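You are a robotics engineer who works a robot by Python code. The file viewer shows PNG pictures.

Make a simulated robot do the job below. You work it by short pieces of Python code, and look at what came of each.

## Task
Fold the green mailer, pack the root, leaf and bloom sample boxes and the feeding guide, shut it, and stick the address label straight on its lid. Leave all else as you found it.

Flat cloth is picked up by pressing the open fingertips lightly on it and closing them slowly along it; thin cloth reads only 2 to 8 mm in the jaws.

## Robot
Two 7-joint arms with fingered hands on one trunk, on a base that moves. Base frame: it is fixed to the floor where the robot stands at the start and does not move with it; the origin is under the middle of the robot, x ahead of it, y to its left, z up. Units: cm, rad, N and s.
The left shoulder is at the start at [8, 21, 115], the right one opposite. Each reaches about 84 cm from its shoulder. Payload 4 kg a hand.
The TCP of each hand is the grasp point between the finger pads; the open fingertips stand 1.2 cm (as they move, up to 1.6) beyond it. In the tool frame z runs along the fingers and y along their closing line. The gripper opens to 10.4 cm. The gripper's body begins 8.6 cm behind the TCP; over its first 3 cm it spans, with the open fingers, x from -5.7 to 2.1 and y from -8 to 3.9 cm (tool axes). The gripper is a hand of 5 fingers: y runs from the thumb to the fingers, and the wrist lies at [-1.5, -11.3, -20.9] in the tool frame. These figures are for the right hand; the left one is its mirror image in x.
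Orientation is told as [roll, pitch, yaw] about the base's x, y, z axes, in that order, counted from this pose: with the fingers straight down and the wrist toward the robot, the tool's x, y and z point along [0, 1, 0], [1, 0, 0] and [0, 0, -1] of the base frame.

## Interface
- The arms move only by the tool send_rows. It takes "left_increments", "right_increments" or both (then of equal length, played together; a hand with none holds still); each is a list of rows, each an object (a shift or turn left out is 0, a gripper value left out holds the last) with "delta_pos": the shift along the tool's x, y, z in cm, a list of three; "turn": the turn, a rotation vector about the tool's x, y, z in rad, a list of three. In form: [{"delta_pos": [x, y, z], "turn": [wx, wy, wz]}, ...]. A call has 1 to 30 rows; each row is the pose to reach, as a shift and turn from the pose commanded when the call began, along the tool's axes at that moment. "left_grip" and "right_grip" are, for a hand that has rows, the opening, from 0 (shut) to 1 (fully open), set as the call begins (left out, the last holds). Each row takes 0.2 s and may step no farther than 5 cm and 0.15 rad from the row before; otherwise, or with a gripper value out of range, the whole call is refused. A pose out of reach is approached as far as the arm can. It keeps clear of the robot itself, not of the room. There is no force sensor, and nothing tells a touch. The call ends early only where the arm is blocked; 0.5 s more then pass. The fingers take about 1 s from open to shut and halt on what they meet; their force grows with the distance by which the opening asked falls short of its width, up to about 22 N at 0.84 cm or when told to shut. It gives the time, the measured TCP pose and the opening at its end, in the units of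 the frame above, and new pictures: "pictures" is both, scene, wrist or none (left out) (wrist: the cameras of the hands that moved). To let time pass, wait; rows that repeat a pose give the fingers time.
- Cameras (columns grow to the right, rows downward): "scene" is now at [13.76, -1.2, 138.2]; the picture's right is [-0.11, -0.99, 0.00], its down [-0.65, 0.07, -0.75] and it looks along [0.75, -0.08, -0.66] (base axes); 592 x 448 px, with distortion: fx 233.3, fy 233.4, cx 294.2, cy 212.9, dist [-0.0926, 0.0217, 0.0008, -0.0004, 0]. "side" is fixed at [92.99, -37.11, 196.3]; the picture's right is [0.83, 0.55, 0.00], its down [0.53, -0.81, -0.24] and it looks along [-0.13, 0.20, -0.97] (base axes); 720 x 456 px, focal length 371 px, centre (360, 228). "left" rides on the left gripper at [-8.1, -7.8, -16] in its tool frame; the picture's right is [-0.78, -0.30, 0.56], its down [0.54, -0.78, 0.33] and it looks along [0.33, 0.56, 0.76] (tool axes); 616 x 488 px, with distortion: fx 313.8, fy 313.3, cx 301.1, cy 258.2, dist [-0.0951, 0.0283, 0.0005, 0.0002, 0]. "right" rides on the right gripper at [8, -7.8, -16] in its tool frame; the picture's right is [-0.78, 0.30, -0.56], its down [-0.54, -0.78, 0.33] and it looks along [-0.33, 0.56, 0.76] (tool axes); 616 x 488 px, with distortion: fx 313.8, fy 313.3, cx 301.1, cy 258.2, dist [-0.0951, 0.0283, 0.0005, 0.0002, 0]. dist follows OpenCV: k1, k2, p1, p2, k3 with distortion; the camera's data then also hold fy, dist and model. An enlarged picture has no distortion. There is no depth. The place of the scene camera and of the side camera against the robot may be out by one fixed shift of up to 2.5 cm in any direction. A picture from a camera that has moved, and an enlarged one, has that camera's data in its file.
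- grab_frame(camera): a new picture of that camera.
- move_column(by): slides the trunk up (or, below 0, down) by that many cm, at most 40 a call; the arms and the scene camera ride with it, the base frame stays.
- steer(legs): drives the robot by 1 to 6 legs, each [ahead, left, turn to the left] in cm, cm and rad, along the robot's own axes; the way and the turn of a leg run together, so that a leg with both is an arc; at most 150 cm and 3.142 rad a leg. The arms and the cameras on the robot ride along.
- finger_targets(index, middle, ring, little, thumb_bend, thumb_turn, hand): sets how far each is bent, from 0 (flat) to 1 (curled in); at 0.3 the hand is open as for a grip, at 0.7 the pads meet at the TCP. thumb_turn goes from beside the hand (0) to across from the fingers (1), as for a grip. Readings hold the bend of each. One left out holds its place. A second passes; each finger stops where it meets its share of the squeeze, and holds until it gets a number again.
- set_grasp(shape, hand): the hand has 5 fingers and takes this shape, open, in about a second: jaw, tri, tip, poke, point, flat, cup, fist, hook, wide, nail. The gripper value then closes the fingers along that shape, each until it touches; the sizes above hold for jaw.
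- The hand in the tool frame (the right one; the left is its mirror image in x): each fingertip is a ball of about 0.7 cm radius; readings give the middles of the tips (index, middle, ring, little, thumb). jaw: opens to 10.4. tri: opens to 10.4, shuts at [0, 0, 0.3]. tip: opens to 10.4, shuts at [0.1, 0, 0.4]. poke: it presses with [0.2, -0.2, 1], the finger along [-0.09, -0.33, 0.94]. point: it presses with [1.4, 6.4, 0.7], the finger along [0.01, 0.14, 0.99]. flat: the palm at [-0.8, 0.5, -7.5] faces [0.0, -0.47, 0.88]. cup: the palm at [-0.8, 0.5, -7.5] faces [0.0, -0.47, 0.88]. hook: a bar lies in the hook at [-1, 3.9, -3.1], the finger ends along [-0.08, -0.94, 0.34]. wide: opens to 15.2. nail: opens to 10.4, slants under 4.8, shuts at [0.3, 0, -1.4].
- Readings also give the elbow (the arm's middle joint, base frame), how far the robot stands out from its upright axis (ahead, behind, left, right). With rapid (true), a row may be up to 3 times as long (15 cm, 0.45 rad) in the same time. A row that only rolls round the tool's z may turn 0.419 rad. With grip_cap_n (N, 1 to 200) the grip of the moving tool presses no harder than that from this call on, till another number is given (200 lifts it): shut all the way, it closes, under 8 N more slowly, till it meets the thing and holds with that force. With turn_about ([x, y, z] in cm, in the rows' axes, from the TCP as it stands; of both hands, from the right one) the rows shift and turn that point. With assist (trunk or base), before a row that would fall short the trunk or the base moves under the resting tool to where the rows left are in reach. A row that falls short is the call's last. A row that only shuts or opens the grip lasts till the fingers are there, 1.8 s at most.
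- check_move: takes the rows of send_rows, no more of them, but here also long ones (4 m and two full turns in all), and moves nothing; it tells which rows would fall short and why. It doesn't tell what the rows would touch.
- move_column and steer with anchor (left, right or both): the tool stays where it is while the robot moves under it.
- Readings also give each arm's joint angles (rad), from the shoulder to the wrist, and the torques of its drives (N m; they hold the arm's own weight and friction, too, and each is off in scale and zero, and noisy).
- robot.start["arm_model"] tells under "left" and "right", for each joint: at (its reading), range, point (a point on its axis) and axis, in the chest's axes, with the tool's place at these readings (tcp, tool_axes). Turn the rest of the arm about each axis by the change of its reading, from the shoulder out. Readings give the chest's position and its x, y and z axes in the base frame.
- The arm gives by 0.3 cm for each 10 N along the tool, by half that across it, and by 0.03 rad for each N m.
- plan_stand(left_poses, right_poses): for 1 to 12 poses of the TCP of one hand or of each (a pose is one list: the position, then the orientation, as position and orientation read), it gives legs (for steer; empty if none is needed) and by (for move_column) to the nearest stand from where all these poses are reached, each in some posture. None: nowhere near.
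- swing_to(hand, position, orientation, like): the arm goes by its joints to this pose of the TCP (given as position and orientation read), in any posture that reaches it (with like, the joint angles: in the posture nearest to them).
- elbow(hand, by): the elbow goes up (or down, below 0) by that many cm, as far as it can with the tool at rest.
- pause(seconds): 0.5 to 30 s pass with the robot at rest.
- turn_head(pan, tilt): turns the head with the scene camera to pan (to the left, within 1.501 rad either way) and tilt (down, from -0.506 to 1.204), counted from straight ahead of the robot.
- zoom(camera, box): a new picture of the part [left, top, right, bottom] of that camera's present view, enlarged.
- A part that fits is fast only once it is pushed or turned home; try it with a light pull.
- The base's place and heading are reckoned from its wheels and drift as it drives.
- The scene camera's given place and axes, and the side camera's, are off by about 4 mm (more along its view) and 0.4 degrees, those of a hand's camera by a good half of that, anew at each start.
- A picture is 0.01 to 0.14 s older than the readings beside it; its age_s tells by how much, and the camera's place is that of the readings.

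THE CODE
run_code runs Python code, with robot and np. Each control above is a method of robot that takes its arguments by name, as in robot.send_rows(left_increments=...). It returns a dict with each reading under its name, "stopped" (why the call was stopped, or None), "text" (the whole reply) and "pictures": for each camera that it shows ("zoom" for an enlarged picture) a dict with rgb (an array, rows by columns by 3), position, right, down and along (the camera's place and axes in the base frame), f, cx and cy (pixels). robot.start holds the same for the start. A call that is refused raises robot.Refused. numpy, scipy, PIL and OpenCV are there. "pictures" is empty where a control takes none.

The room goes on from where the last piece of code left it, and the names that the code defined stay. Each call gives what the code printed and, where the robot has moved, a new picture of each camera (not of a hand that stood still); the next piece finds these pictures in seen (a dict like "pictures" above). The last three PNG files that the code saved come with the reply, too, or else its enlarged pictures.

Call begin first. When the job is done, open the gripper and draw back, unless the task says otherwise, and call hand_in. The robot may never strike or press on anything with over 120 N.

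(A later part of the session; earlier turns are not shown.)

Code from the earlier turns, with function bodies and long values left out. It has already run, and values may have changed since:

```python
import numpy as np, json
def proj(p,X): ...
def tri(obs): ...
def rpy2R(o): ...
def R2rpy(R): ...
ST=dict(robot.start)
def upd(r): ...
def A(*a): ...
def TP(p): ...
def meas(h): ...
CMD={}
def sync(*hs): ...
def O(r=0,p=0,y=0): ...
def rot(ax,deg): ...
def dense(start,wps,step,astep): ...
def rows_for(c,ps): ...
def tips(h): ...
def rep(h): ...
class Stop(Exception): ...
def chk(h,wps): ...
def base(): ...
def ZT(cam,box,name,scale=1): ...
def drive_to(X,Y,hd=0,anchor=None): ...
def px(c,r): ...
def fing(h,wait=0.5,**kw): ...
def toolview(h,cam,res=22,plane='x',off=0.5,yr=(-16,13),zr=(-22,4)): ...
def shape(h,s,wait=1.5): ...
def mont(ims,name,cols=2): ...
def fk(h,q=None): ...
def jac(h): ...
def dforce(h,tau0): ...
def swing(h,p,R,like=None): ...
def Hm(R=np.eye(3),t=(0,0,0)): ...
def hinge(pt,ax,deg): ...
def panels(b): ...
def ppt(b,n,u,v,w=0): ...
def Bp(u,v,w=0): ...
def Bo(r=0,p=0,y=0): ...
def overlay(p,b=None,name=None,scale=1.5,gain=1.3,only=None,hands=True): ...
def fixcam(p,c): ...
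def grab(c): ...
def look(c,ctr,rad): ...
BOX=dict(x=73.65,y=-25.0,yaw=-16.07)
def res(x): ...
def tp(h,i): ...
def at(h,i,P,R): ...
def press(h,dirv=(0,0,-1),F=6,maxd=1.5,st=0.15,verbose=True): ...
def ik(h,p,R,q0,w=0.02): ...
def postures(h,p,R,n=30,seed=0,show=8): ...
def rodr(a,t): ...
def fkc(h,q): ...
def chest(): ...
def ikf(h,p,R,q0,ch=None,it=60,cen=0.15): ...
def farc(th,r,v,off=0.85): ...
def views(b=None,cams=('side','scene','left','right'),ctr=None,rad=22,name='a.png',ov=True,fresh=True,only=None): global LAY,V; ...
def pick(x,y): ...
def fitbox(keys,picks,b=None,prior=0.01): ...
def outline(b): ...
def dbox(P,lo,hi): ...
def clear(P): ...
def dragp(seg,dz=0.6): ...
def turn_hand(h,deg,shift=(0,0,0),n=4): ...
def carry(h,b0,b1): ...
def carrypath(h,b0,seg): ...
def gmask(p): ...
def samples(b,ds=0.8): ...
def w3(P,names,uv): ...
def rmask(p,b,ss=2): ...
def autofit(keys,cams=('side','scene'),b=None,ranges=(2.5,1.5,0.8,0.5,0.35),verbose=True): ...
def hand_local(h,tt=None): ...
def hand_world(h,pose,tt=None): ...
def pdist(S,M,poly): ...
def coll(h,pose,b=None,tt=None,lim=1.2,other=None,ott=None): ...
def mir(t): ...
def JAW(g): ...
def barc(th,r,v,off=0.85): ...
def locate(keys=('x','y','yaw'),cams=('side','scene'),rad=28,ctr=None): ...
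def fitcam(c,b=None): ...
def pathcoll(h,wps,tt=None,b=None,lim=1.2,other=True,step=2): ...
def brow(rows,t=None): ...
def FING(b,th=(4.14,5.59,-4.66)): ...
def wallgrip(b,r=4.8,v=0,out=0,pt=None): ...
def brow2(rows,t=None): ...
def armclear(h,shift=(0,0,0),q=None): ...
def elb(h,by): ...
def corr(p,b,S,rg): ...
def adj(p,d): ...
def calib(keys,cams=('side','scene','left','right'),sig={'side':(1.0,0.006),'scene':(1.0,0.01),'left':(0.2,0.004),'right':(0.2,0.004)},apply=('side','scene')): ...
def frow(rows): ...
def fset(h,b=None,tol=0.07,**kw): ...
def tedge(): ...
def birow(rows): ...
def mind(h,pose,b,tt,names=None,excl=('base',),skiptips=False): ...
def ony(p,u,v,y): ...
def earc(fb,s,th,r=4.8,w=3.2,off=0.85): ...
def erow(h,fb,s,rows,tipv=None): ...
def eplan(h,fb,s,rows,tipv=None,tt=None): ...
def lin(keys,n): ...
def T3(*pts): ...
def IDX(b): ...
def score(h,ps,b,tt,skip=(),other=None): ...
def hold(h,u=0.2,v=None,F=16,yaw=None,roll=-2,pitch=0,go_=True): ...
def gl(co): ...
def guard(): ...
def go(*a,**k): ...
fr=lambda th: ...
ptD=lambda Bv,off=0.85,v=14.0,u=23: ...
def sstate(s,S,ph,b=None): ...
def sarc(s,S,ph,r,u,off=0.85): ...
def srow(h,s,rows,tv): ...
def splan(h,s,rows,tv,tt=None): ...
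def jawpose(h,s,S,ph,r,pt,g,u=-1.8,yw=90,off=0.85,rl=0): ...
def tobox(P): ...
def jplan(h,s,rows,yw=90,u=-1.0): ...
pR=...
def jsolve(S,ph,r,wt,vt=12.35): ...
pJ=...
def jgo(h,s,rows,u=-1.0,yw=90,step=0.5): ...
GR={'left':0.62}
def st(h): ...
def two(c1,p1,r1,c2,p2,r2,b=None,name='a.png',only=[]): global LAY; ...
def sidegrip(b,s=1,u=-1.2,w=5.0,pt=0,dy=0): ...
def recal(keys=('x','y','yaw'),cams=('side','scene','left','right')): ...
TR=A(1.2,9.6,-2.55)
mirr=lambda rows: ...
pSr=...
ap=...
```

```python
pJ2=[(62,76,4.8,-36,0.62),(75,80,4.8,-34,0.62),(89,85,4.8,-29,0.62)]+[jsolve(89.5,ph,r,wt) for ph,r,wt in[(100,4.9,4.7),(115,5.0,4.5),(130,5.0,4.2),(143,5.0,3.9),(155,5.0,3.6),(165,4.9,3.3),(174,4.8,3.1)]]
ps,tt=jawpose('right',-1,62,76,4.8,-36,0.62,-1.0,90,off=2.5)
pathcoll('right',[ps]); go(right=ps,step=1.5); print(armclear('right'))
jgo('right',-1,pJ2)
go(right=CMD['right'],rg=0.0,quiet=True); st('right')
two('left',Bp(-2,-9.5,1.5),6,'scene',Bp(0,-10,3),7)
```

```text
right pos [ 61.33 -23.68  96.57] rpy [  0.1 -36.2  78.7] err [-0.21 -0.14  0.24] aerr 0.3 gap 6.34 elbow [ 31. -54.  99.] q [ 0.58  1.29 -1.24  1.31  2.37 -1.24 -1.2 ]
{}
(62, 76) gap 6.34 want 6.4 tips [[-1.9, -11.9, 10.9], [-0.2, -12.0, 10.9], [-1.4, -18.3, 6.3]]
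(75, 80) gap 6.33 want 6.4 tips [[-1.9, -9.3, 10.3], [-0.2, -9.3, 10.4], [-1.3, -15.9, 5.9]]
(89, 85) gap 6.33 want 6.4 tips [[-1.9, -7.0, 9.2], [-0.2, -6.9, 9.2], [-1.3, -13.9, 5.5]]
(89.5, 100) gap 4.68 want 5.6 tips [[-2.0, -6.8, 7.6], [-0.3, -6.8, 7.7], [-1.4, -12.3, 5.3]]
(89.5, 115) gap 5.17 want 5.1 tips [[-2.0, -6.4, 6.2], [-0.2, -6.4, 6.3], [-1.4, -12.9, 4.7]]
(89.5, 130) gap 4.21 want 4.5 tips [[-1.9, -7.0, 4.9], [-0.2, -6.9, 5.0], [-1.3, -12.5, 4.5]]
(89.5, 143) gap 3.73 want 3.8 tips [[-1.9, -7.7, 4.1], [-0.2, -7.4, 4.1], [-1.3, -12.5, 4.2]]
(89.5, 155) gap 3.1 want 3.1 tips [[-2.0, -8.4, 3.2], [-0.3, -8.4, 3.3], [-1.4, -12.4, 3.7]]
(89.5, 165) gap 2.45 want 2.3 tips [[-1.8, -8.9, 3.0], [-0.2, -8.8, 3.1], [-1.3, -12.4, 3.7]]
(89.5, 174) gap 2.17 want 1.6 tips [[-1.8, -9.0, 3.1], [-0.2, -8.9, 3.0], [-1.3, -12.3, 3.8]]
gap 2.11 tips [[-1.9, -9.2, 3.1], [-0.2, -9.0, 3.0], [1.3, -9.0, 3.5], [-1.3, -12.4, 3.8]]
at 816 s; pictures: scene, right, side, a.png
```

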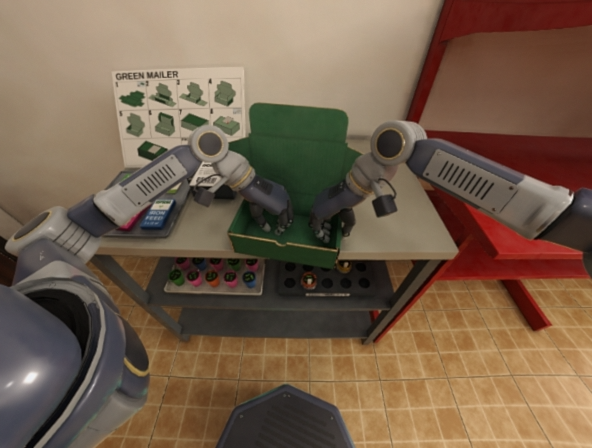

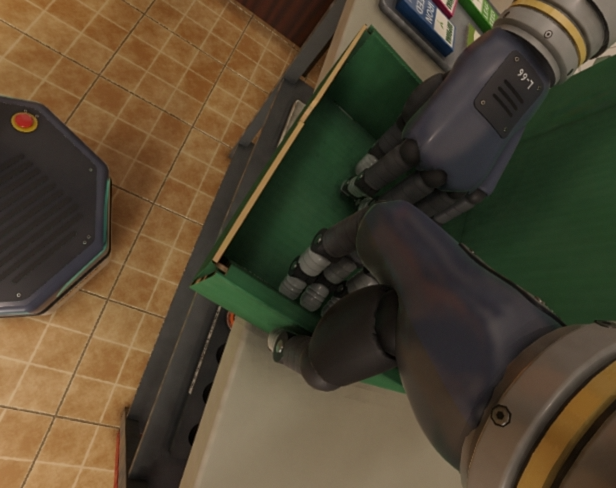

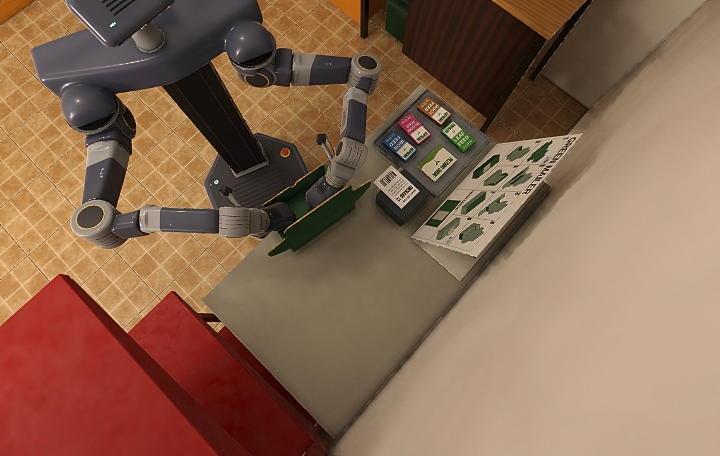

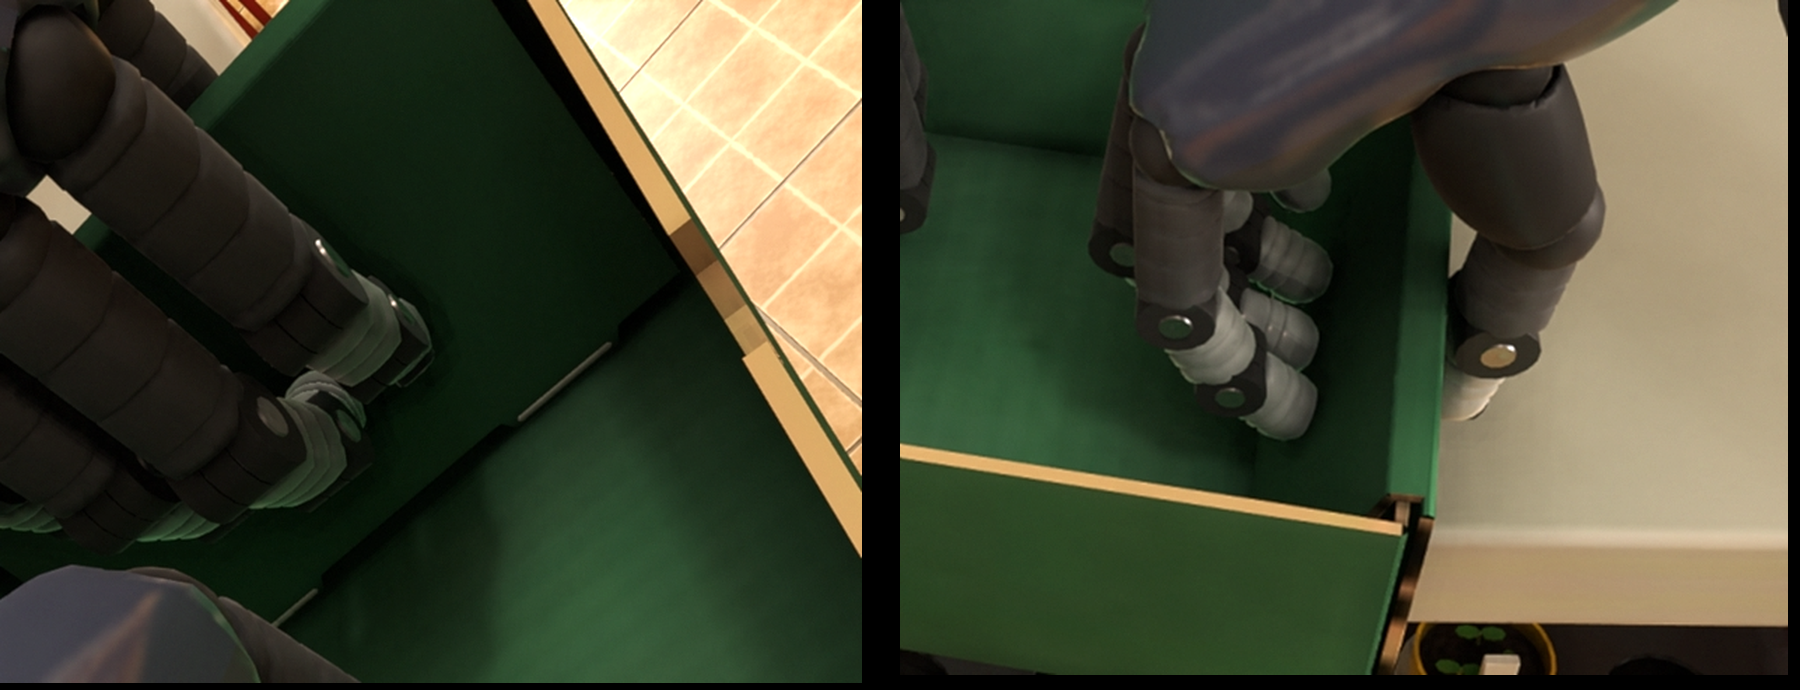

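```python
thv=np.array(ST['right_fingertips'][4]); Pth=CMD['right'][0]+CMD['right'][1]@thv
tau0=np.array(ST['right_joint torques']); print(np.degrees(R2rpy(CMD['right'][1])))
for pt in (5,1.5,-2,-5,-8,-11):
    go(right=at('right',thv,Pth,Bo(0,pt,90)),astep=0.02,quiet=True); st('right'); print('  f',dforce('right',tau0))
two('left',Bp(-2,-9.5,1.5),6,'scene',Bp(0,-10,3),7)
```

```text
[ 0.   12.2  79.01]
gap 2.1 tips [[-2.0, -9.4, 3.1], [-0.3, -9.4, 3.2], [1.3, -9.5, 3.5], [-1.4, -12.4, 3.6]]
  f [ 0.17 -2.87 -3.94]
gap 1.97 tips [[-1.9, -9.5, 3.2], [-0.2, -9.6, 3.2], [1.4, -9.6, 3.7], [-1.3, -12.3, 3.5]]
  f [-2.11 -5.01 -6.43]
gap 1.96 tips [[-1.9, -9.8, 3.3], [-0.2, -9.6, 3.4], [1.3, -9.8, 3.7], [-1.3, -12.2, 3.4]]
  f [-1.38 -5.65 -8.7 ]
gap 1.75 tips [[-2.0, -9.9, 3.5], [-0.3, -9.8, 3.4], [1.3, -9.9, 3.8], [-1.4, -12.3, 3.4]]
  f [-0.58 -5.47 -9.6 ]
gap 1.51 tips [[-2.0, -10.1, 3.5], [-0.3, -10.1, 3.6], [1.3, -10.2, 4.0], [-1.4, -12.4, 3.4]]
  f [ -0.66  -4.52 -12.07]
gap 1.11 tips [[-1.9, -10.5, 3.7], [-0.1, -10.3, 3.7], [1.4, -10.2, 4.1], [-1.2, -12.3, 3.5]]
  f [ -1.25  -7.07 -11.75]
at 824 s; pictures: scene, right, side, a.png
```

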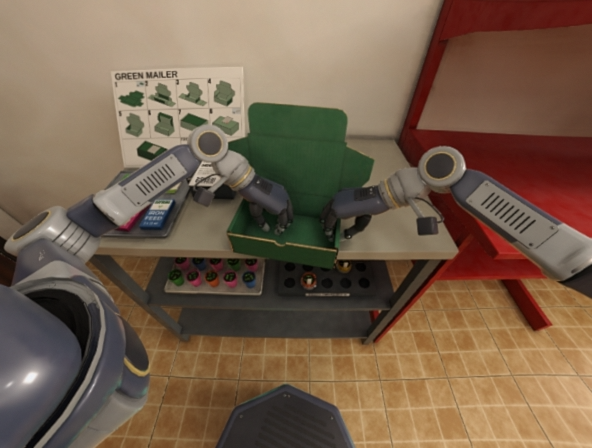

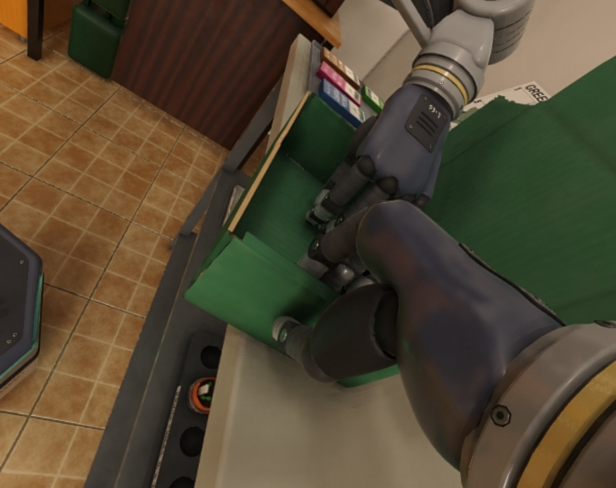

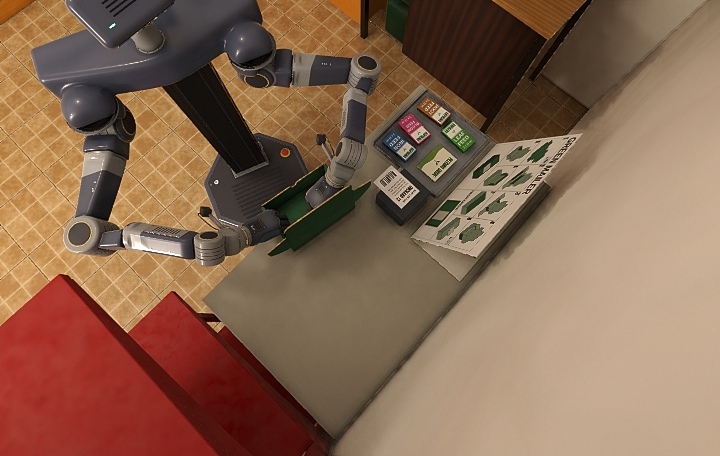

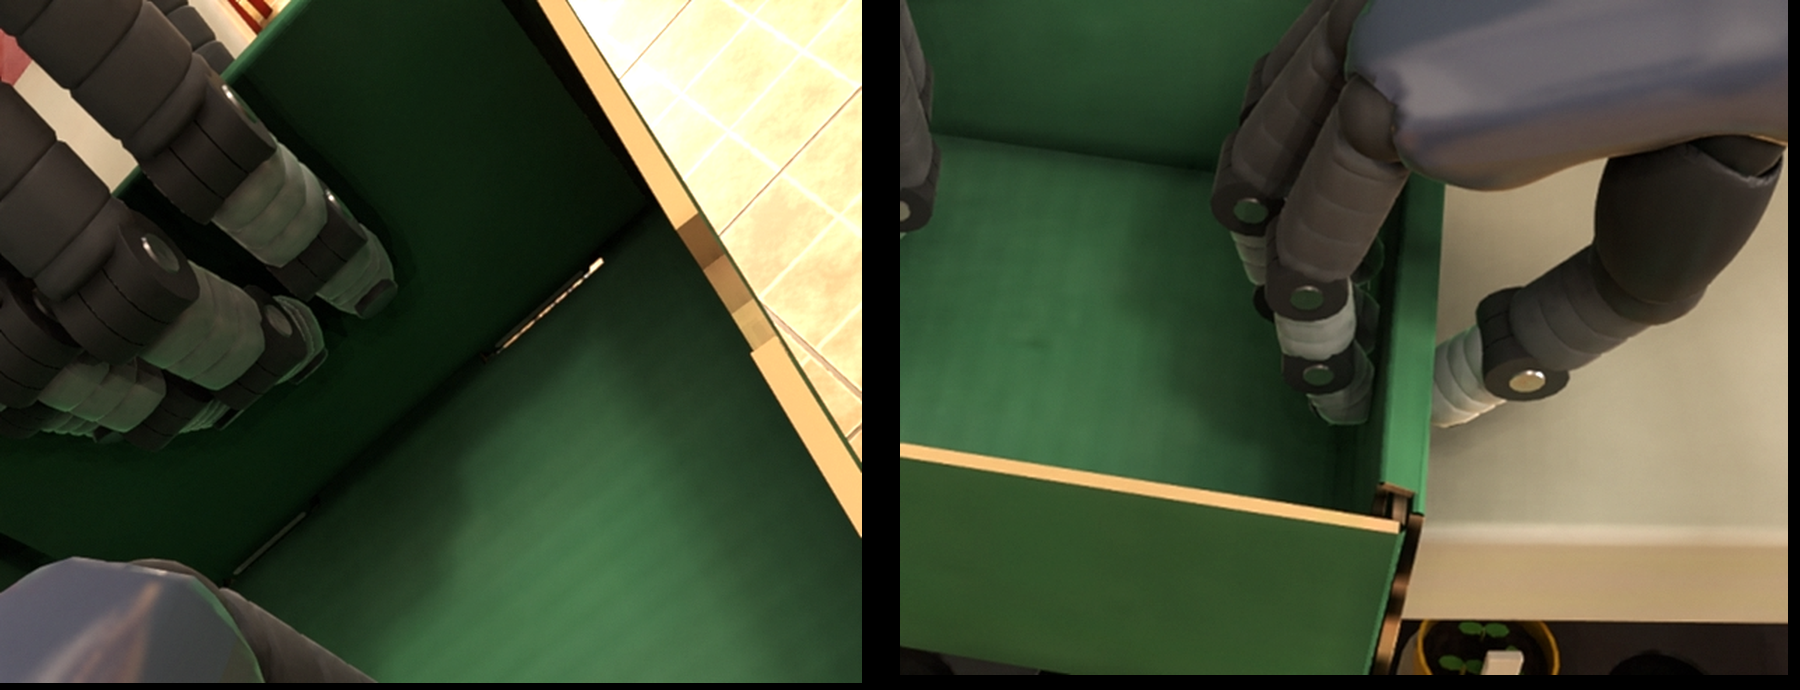

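```python
thv=np.array(ST['right_fingertips'][4]); Pth=CMD['right'][0]+CMD['right'][1]@thv
for pt,dz in ((-7,0),(-3,0),(1,-0.1),(5,-0.2),(9,-0.25)):
    go(right=at('right',thv,Pth+A(0,0,dz),Bo(0,pt,90)),astep=0.02,quiet=True); st('right'); print('  f',dforce('right',tau0))
two('left',Bp(-2,-10.5,0.8),4.5,'scene',Bp(-3,-10,4),6)
```

```text
gap 1.08 tips [[-1.9, -10.5, 3.6], [-0.1, -10.4, 3.7], [1.4, -10.2, 4.1], [-1.3, -12.3, 3.5]]
  f [  0.12  -7.02 -10.81]
gap 1.06 tips [[-2.0, -10.4, 3.4], [-0.2, -10.3, 3.6], [1.4, -10.1, 3.9], [-1.3, -12.3, 3.5]]
  f [ -2.22  -8.33 -10.03]
gap 1.08 tips [[-2.0, -10.4, 3.5], [-0.3, -10.3, 3.4], [1.4, -10.0, 3.8], [-1.4, -12.3, 3.6]]
  f [-1.01 -6.3  -7.54]
gap 0.99 tips [[-1.8, -10.3, 3.4], [-0.3, -10.3, 3.5], [1.4, -9.9, 3.7], [-1.3, -12.2, 3.6]]
  f [-3.38 -7.58 -3.87]
gap 0.96 tips [[-1.7, -10.4, 3.3], [-0.2, -10.3, 3.4], [1.5, -9.9, 3.6], [-1.3, -12.2, 3.7]]
  f [-2.19 -7.03 -2.88]
at 830 s; pictures: scene, right, side, a.png
```

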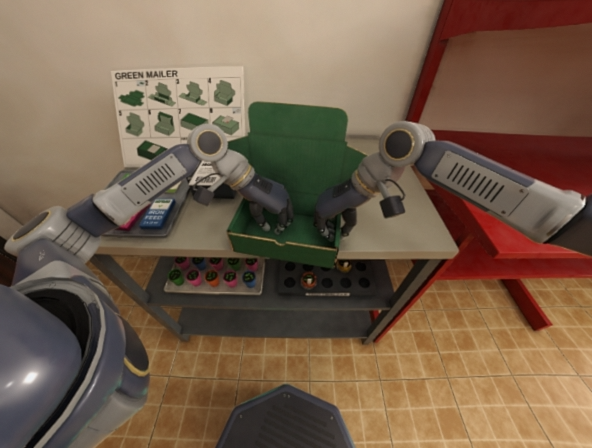

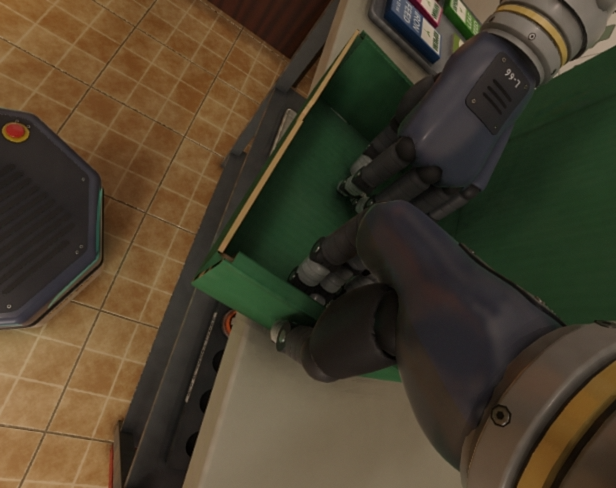

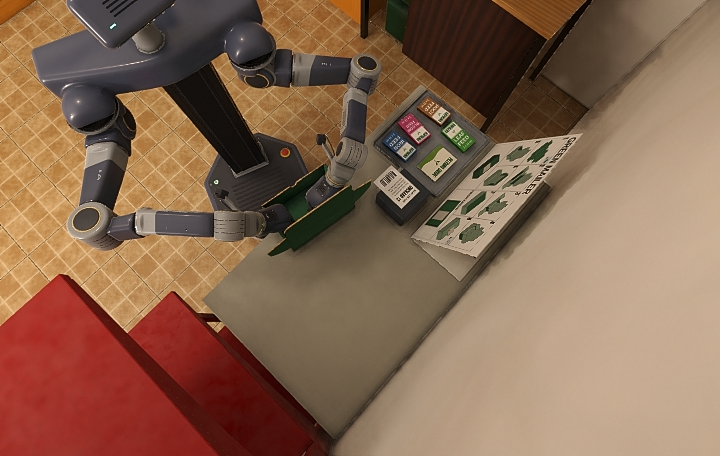

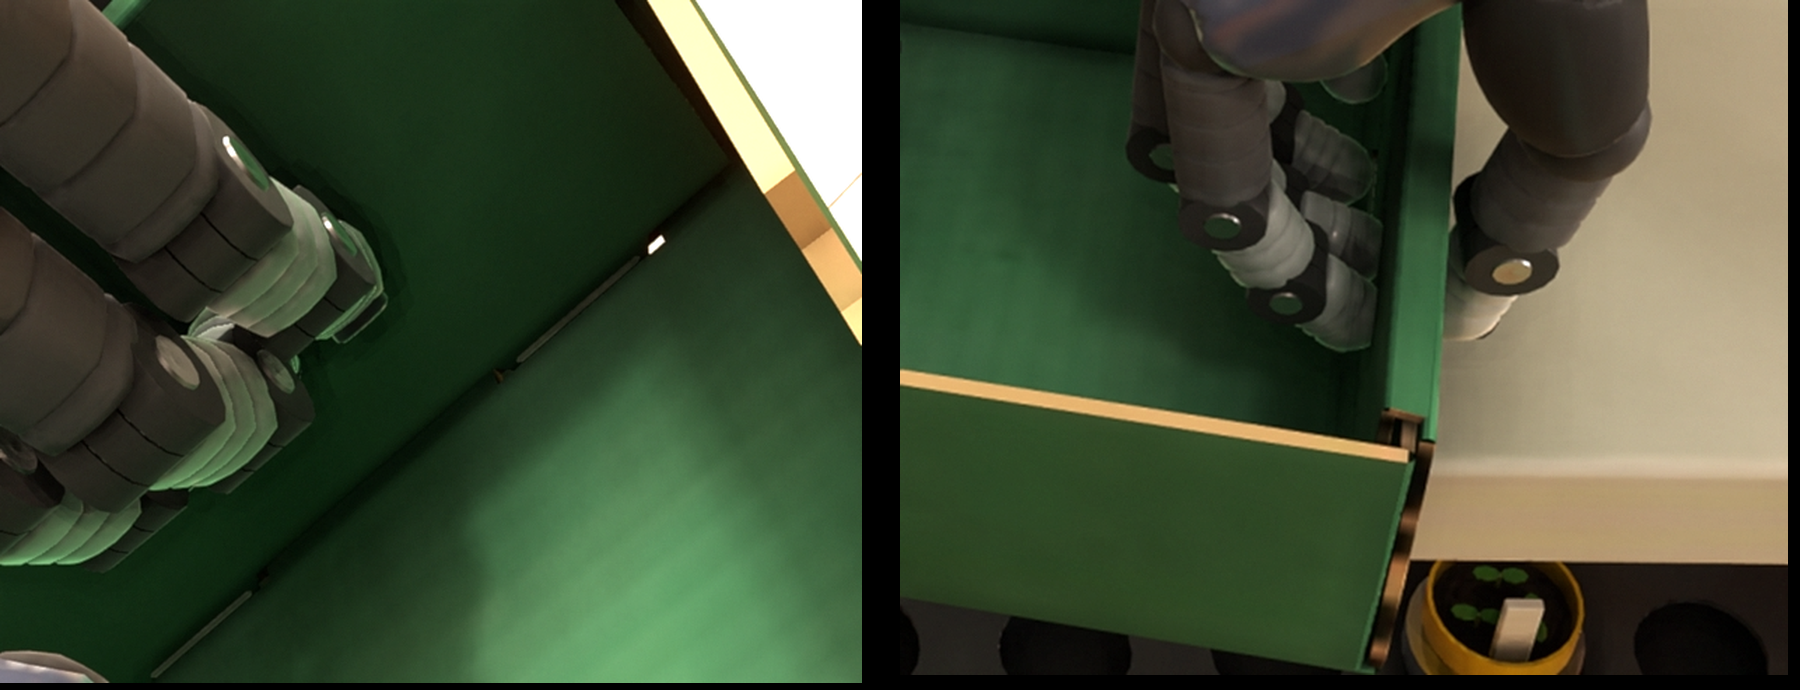

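```python
go(right=at('right',thv,Pth+A(0,0,-0.45),Bo(0,11,90)),astep=0.02,quiet=True); st('right'); print('  f',dforce('right',tau0))
go(right=CMD['right'],rg=0.16,quiet=True); st('right')
go(right=CMD['right'],rg=0.32,quiet=True); st('right'); GR['right']=0.32
p,Rr=CMD['right']; go(right=(p+A(0,0,7),Rr),step=1.5,quiet=True)
BOX.update(Sr=90,Ir=180,Jr=80,EFr=90,EBr=90)
two('left',Bp(-1,-10.5,1.5),6,'scene',Bp(0,0,4),12)
```

```text
gap 1.07 tips [[-1.9, -10.4, 3.2], [-0.4, -10.2, 3.3], [1.3, -9.9, 3.4], [-1.3, -12.3, 3.6]]
  f [-2.78 -7.12  1.99]
gap 1.69 tips [[-1.8, -10.2, 2.7], [-0.3, -10.1, 2.9], [1.4, -9.8, 3.0], [-1.3, -12.5, 3.1]]
gap 3.36 tips [[-1.7, -8.9, 2.3], [-0.2, -9.0, 2.3], [1.4, -8.8, 2.7], [-1.3, -13.6, 3.3]]
at 835 s; pictures: scene, right, left, side, a.png
```

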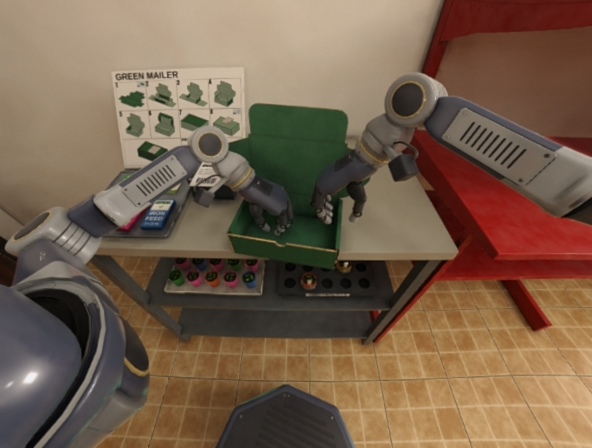

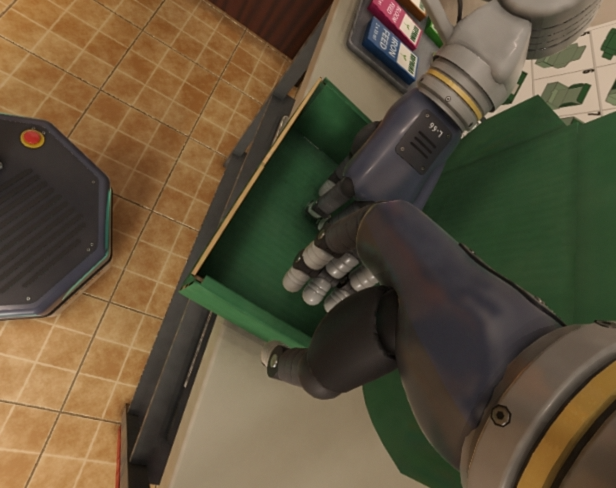

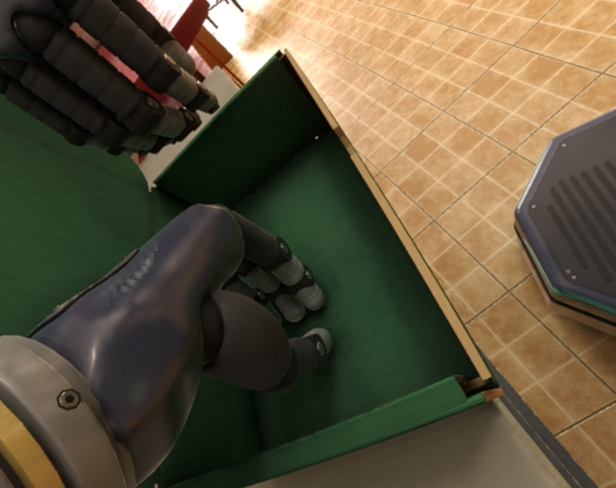

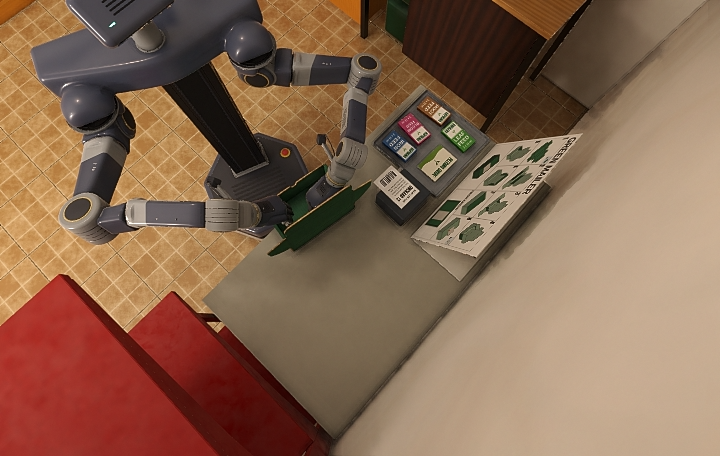

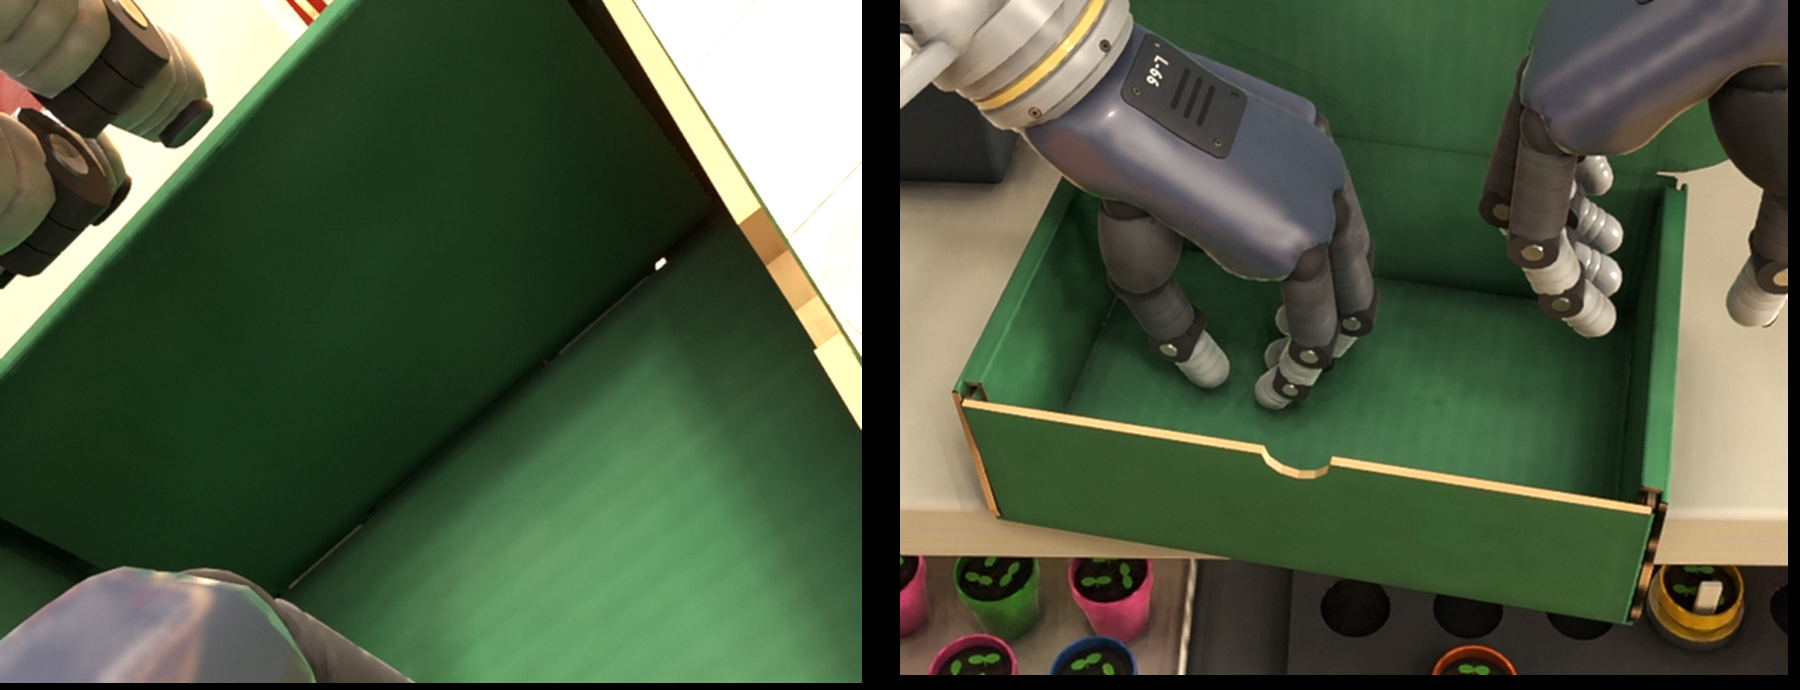

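```python
p,Rr=CMD['left']; go(left=(p+A(0,0,3),Rr),step=1,quiet=True)
views(); autofit(['x','y','yaw','F','B'],cams=('side','scene','left','right'))
gl_=sidegrip(BOX,1,w=4.8); gr_=sidegrip(BOX,-1,w=4.8)
wl=[(CMD['left'][0]+A(0,0,6.5),CMD['left'][1]),(gl_[0]+A(0,0,5.5),gl_[1])]
pathcoll('left',wl); pathcoll('right',[gr_])
bT=dict(BOX,x=70.0,y=-12.0,yaw=-1.0)
print(chk('left',wl+[gl_,sidegrip(bT,1,w=4.8)])); print(chk('right',[gr_,sidegrip(bT,-1,w=4.8)]))
q,e,m,el=ikf('right',*sidegrip(bT,-1,w=4.8),np.array(ST['right_joint angles'])); print(el,armclear('right',q=q))
```

```text
{'x': 66.4, 'y': -7.98, 'yaw': -11.27, 'F': 84.56, 'B': 89.51} n [91, 110, 198, 117] med 0.05
  1 [ 62.89 -18.52  92.84] Ir-middleT 1.2
  2 [ 63.05 -18.63  91.1 ] Ir-middleT 1.1
every row is in reach
left fingertips at the last pose, as now bent (base frame): [[66.8, -14.3, 90.6], [68.5, -14.5, 90.6], [70.2, -14.9, 91.0], [71.6, -15.4, 92.2], [67.9, -11.6, 90.7]]
every row is in reach
right fingertips at the last pose, as now bent (base frame): [[63.3, -32.5, 90.8], [64.9, -32.9, 90.9], [66.4, -33.1, 91.2], [68.1, -33.2, 92.4], [62.9, -37.4, 90.9]]
[ 42.24 -44.11 105.38] {}
at 836 s; pictures: scene, left, side, a.png
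```

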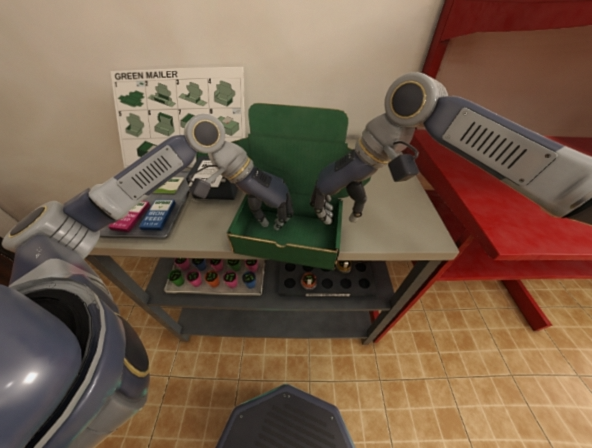

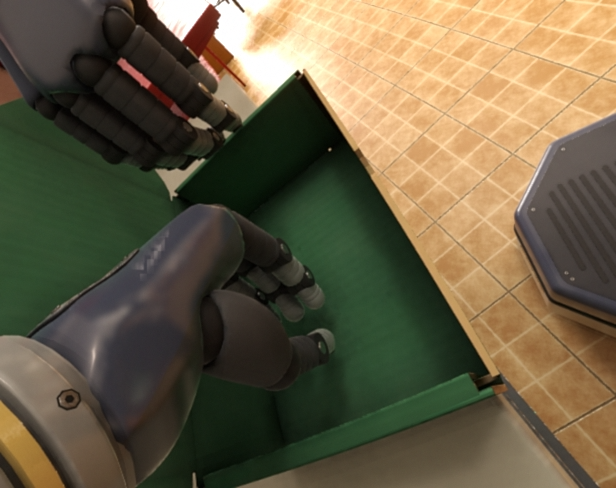

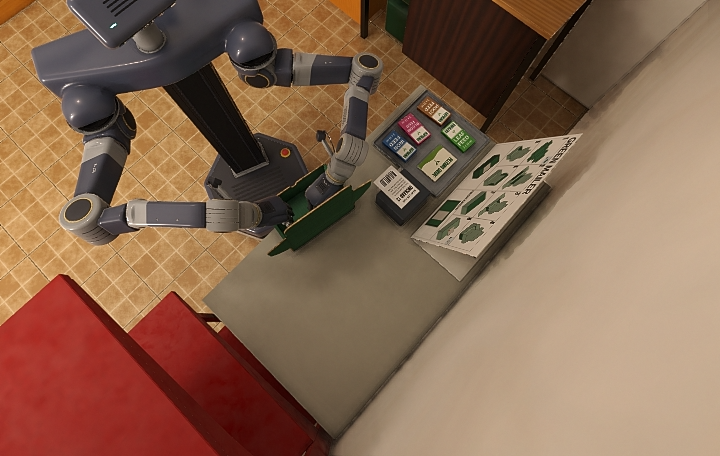

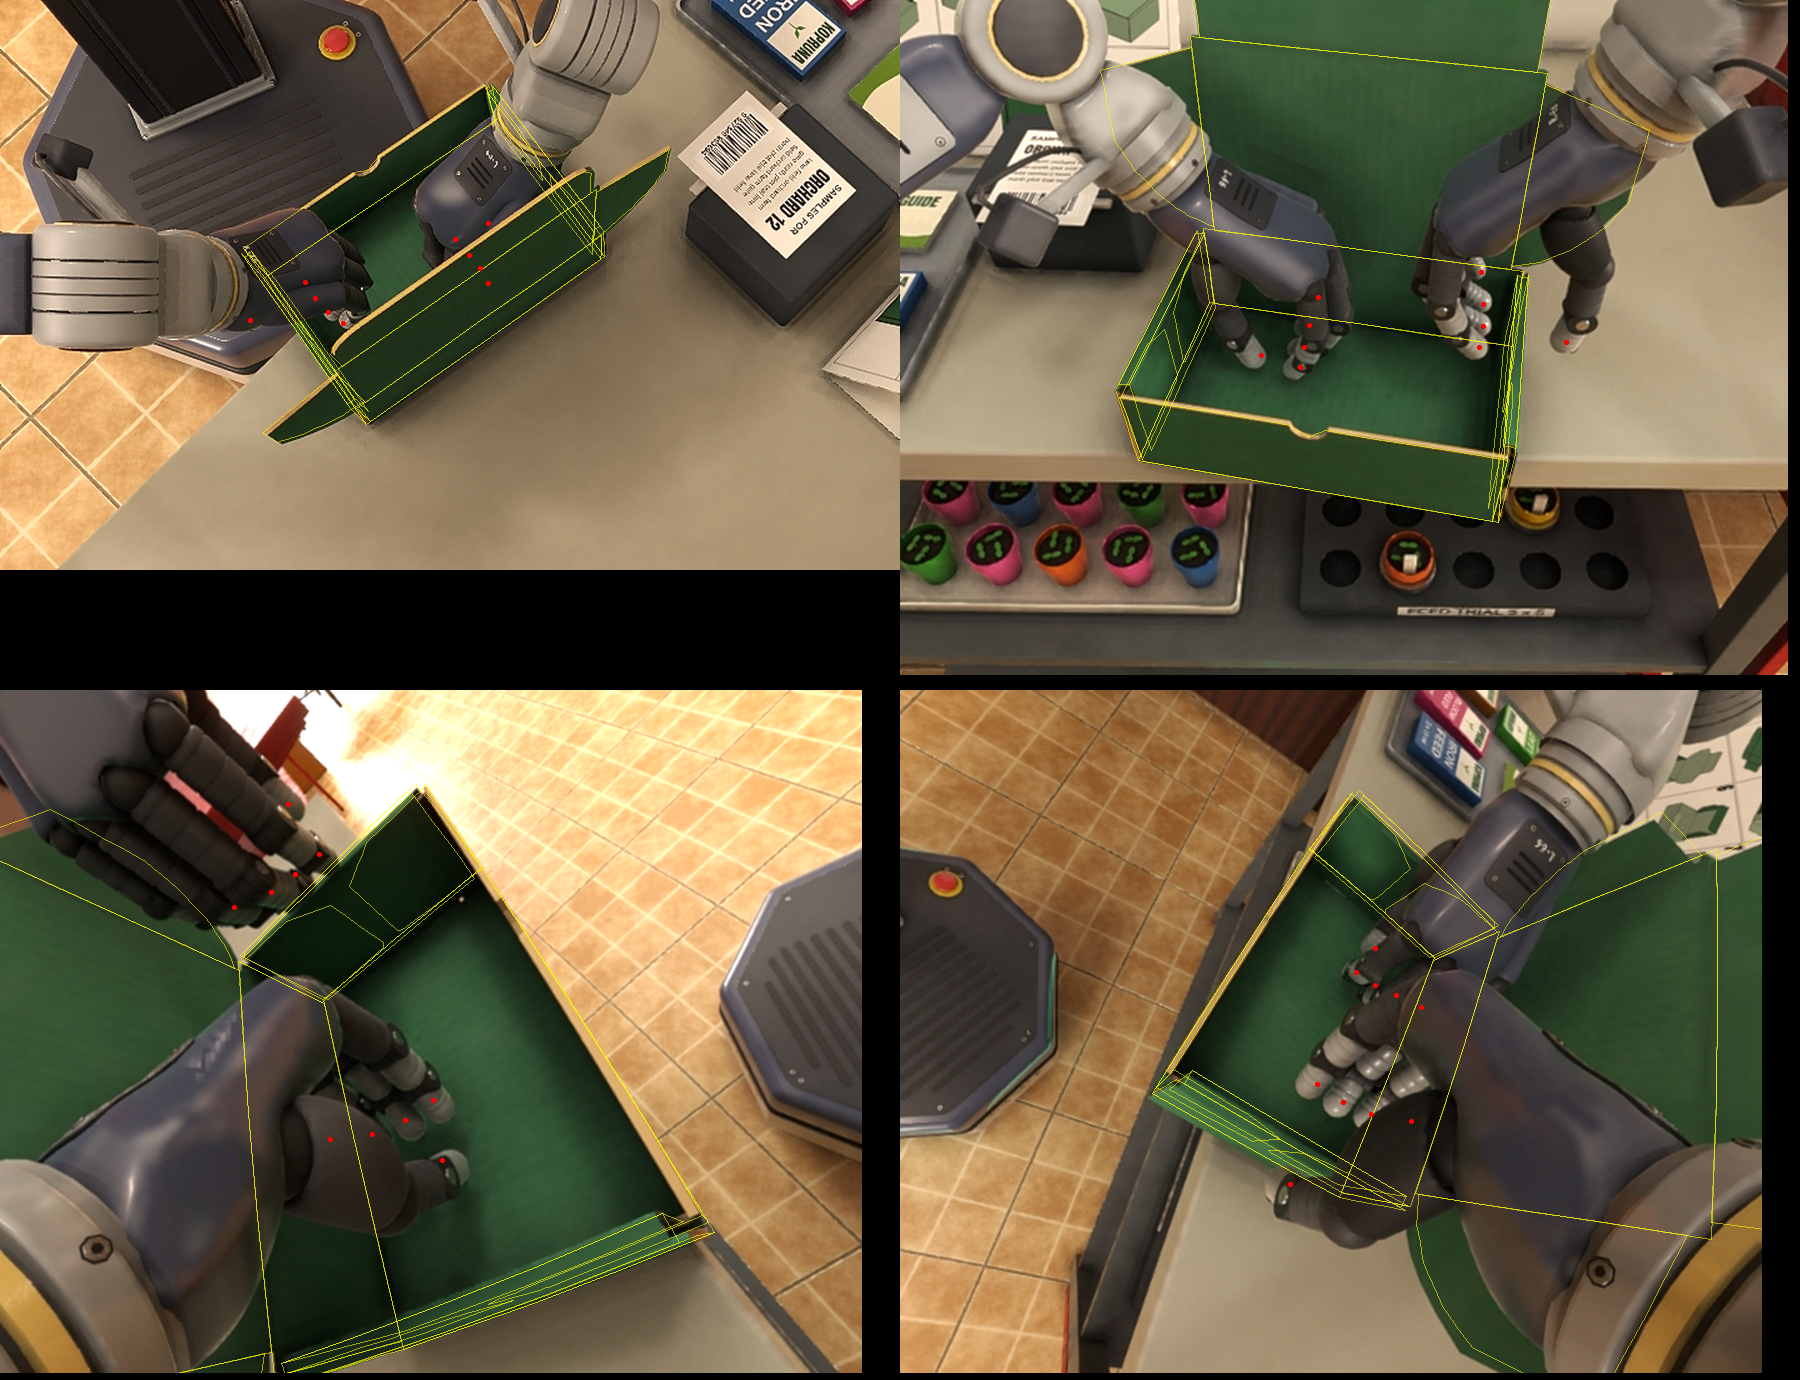

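```python
go(left=wl,lg=0.32,step=1.5,quiet=True)
go(left=gl_,right=gr_,step=1.2,quiet=True)
go(left=gl_,right=gr_,lg=0.0,rg=0.0,cap=6,quiet=True); upd(robot.pause(seconds=0.5)); st('left'); st('right')
def bmix(a,b,t): return dict(a,**{k:a[k]*(1-t)+b[k]*t for k in('x','y','yaw')})
ts=np.linspace(0,1,13)[1:]
go(left=[sidegrip(bmix(BOX,bT,t),1,w=4.8) for t in ts],right=[sidegrip(bmix(BOX,bT,t),-1,w=4.8) for t in ts],step=2,astep=0.1)
go(left=CMD['left'],right=CMD['right'],lg=0.35,rg=0.35,cap=200,quiet=True); GR.update(left=0.35,right=0.35)
BOX.update(x=bT['x'],y=bT['y'],yaw=bT['yaw'])
up=lambda h,dz,dx=0,dy=0:(CMD[h][0]+A(dx,dy,dz),CMD[h][1])
go(left=up('left',6),right=up('right',6),step=1.5,quiet=True)
go(left=[up('left',4,-8,2),(A(58,8,106),O(0,0,-60))],right=[up('right',4,-8,-2),(A(52,-28,102),O(0,0,45))],step=2.5)
views(); autofit(['x','y','yaw'],cams=('side','scene','left','right')); views(fresh=False)
```

```text
gap 0.55 tips [[-1.9, 10.0, 4.3], [-0.3, 9.9, 4.3], [1.4, 10.0, 4.7], [-1.5, 12.1, 4.5]]
gap 0.89 tips [[-1.9, -9.9, 4.5], [-0.3, -10.1, 4.5], [1.5, -10.0, 5.0], [-1.3, -12.2, 4.7]]
left pos [68.86 -1.09 90.98] rpy [  0.1  -0.3 -91.3] err [-0.13 -0.21 -0.12] aerr 0.4 gap 0.55 elbow [ 52.  32. 102.] q [ 1.18  1.37 -1.25  1.64  1.83 -1.43 -0.76]
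right pos [ 68.4  -23.25  91.21] rpy [-0.1 -0.2 89.1] err [-0.2  -0.17  0.11] aerr 0.2 gap 0.76 elbow [ 42. -46. 109.] q [ 0.12  1.6  -1.46  0.81  2.13 -1.46 -1.26]
left pos [ 57.86   7.83 105.83] rpy [  0.1   0.  -60.2] err [-0.14 -0.17 -0.17] aerr 0.2 gap 3.5 elbow [ 40.  39. 109.] q [ 1.66  1.65 -0.77  1.99  2.12 -1.6  -0.1 ]
right pos [ 51.7  -28.46 102.06] rpy [ 0.1 -0.2 44.9] err [-0.3  -0.46  0.06] aerr 0.2 gap 3.71 elbow [ 26. -57. 109.] q [ 0.77  1.64 -1.04  1.85  1.82 -1.41 -0.02]
{'x': 69.5, 'y': -11.66, 'yaw': -0.93} n [181, 200, 163, 97] med 0.11
at 853 s; pictures: scene, right, left, side, a.png
```

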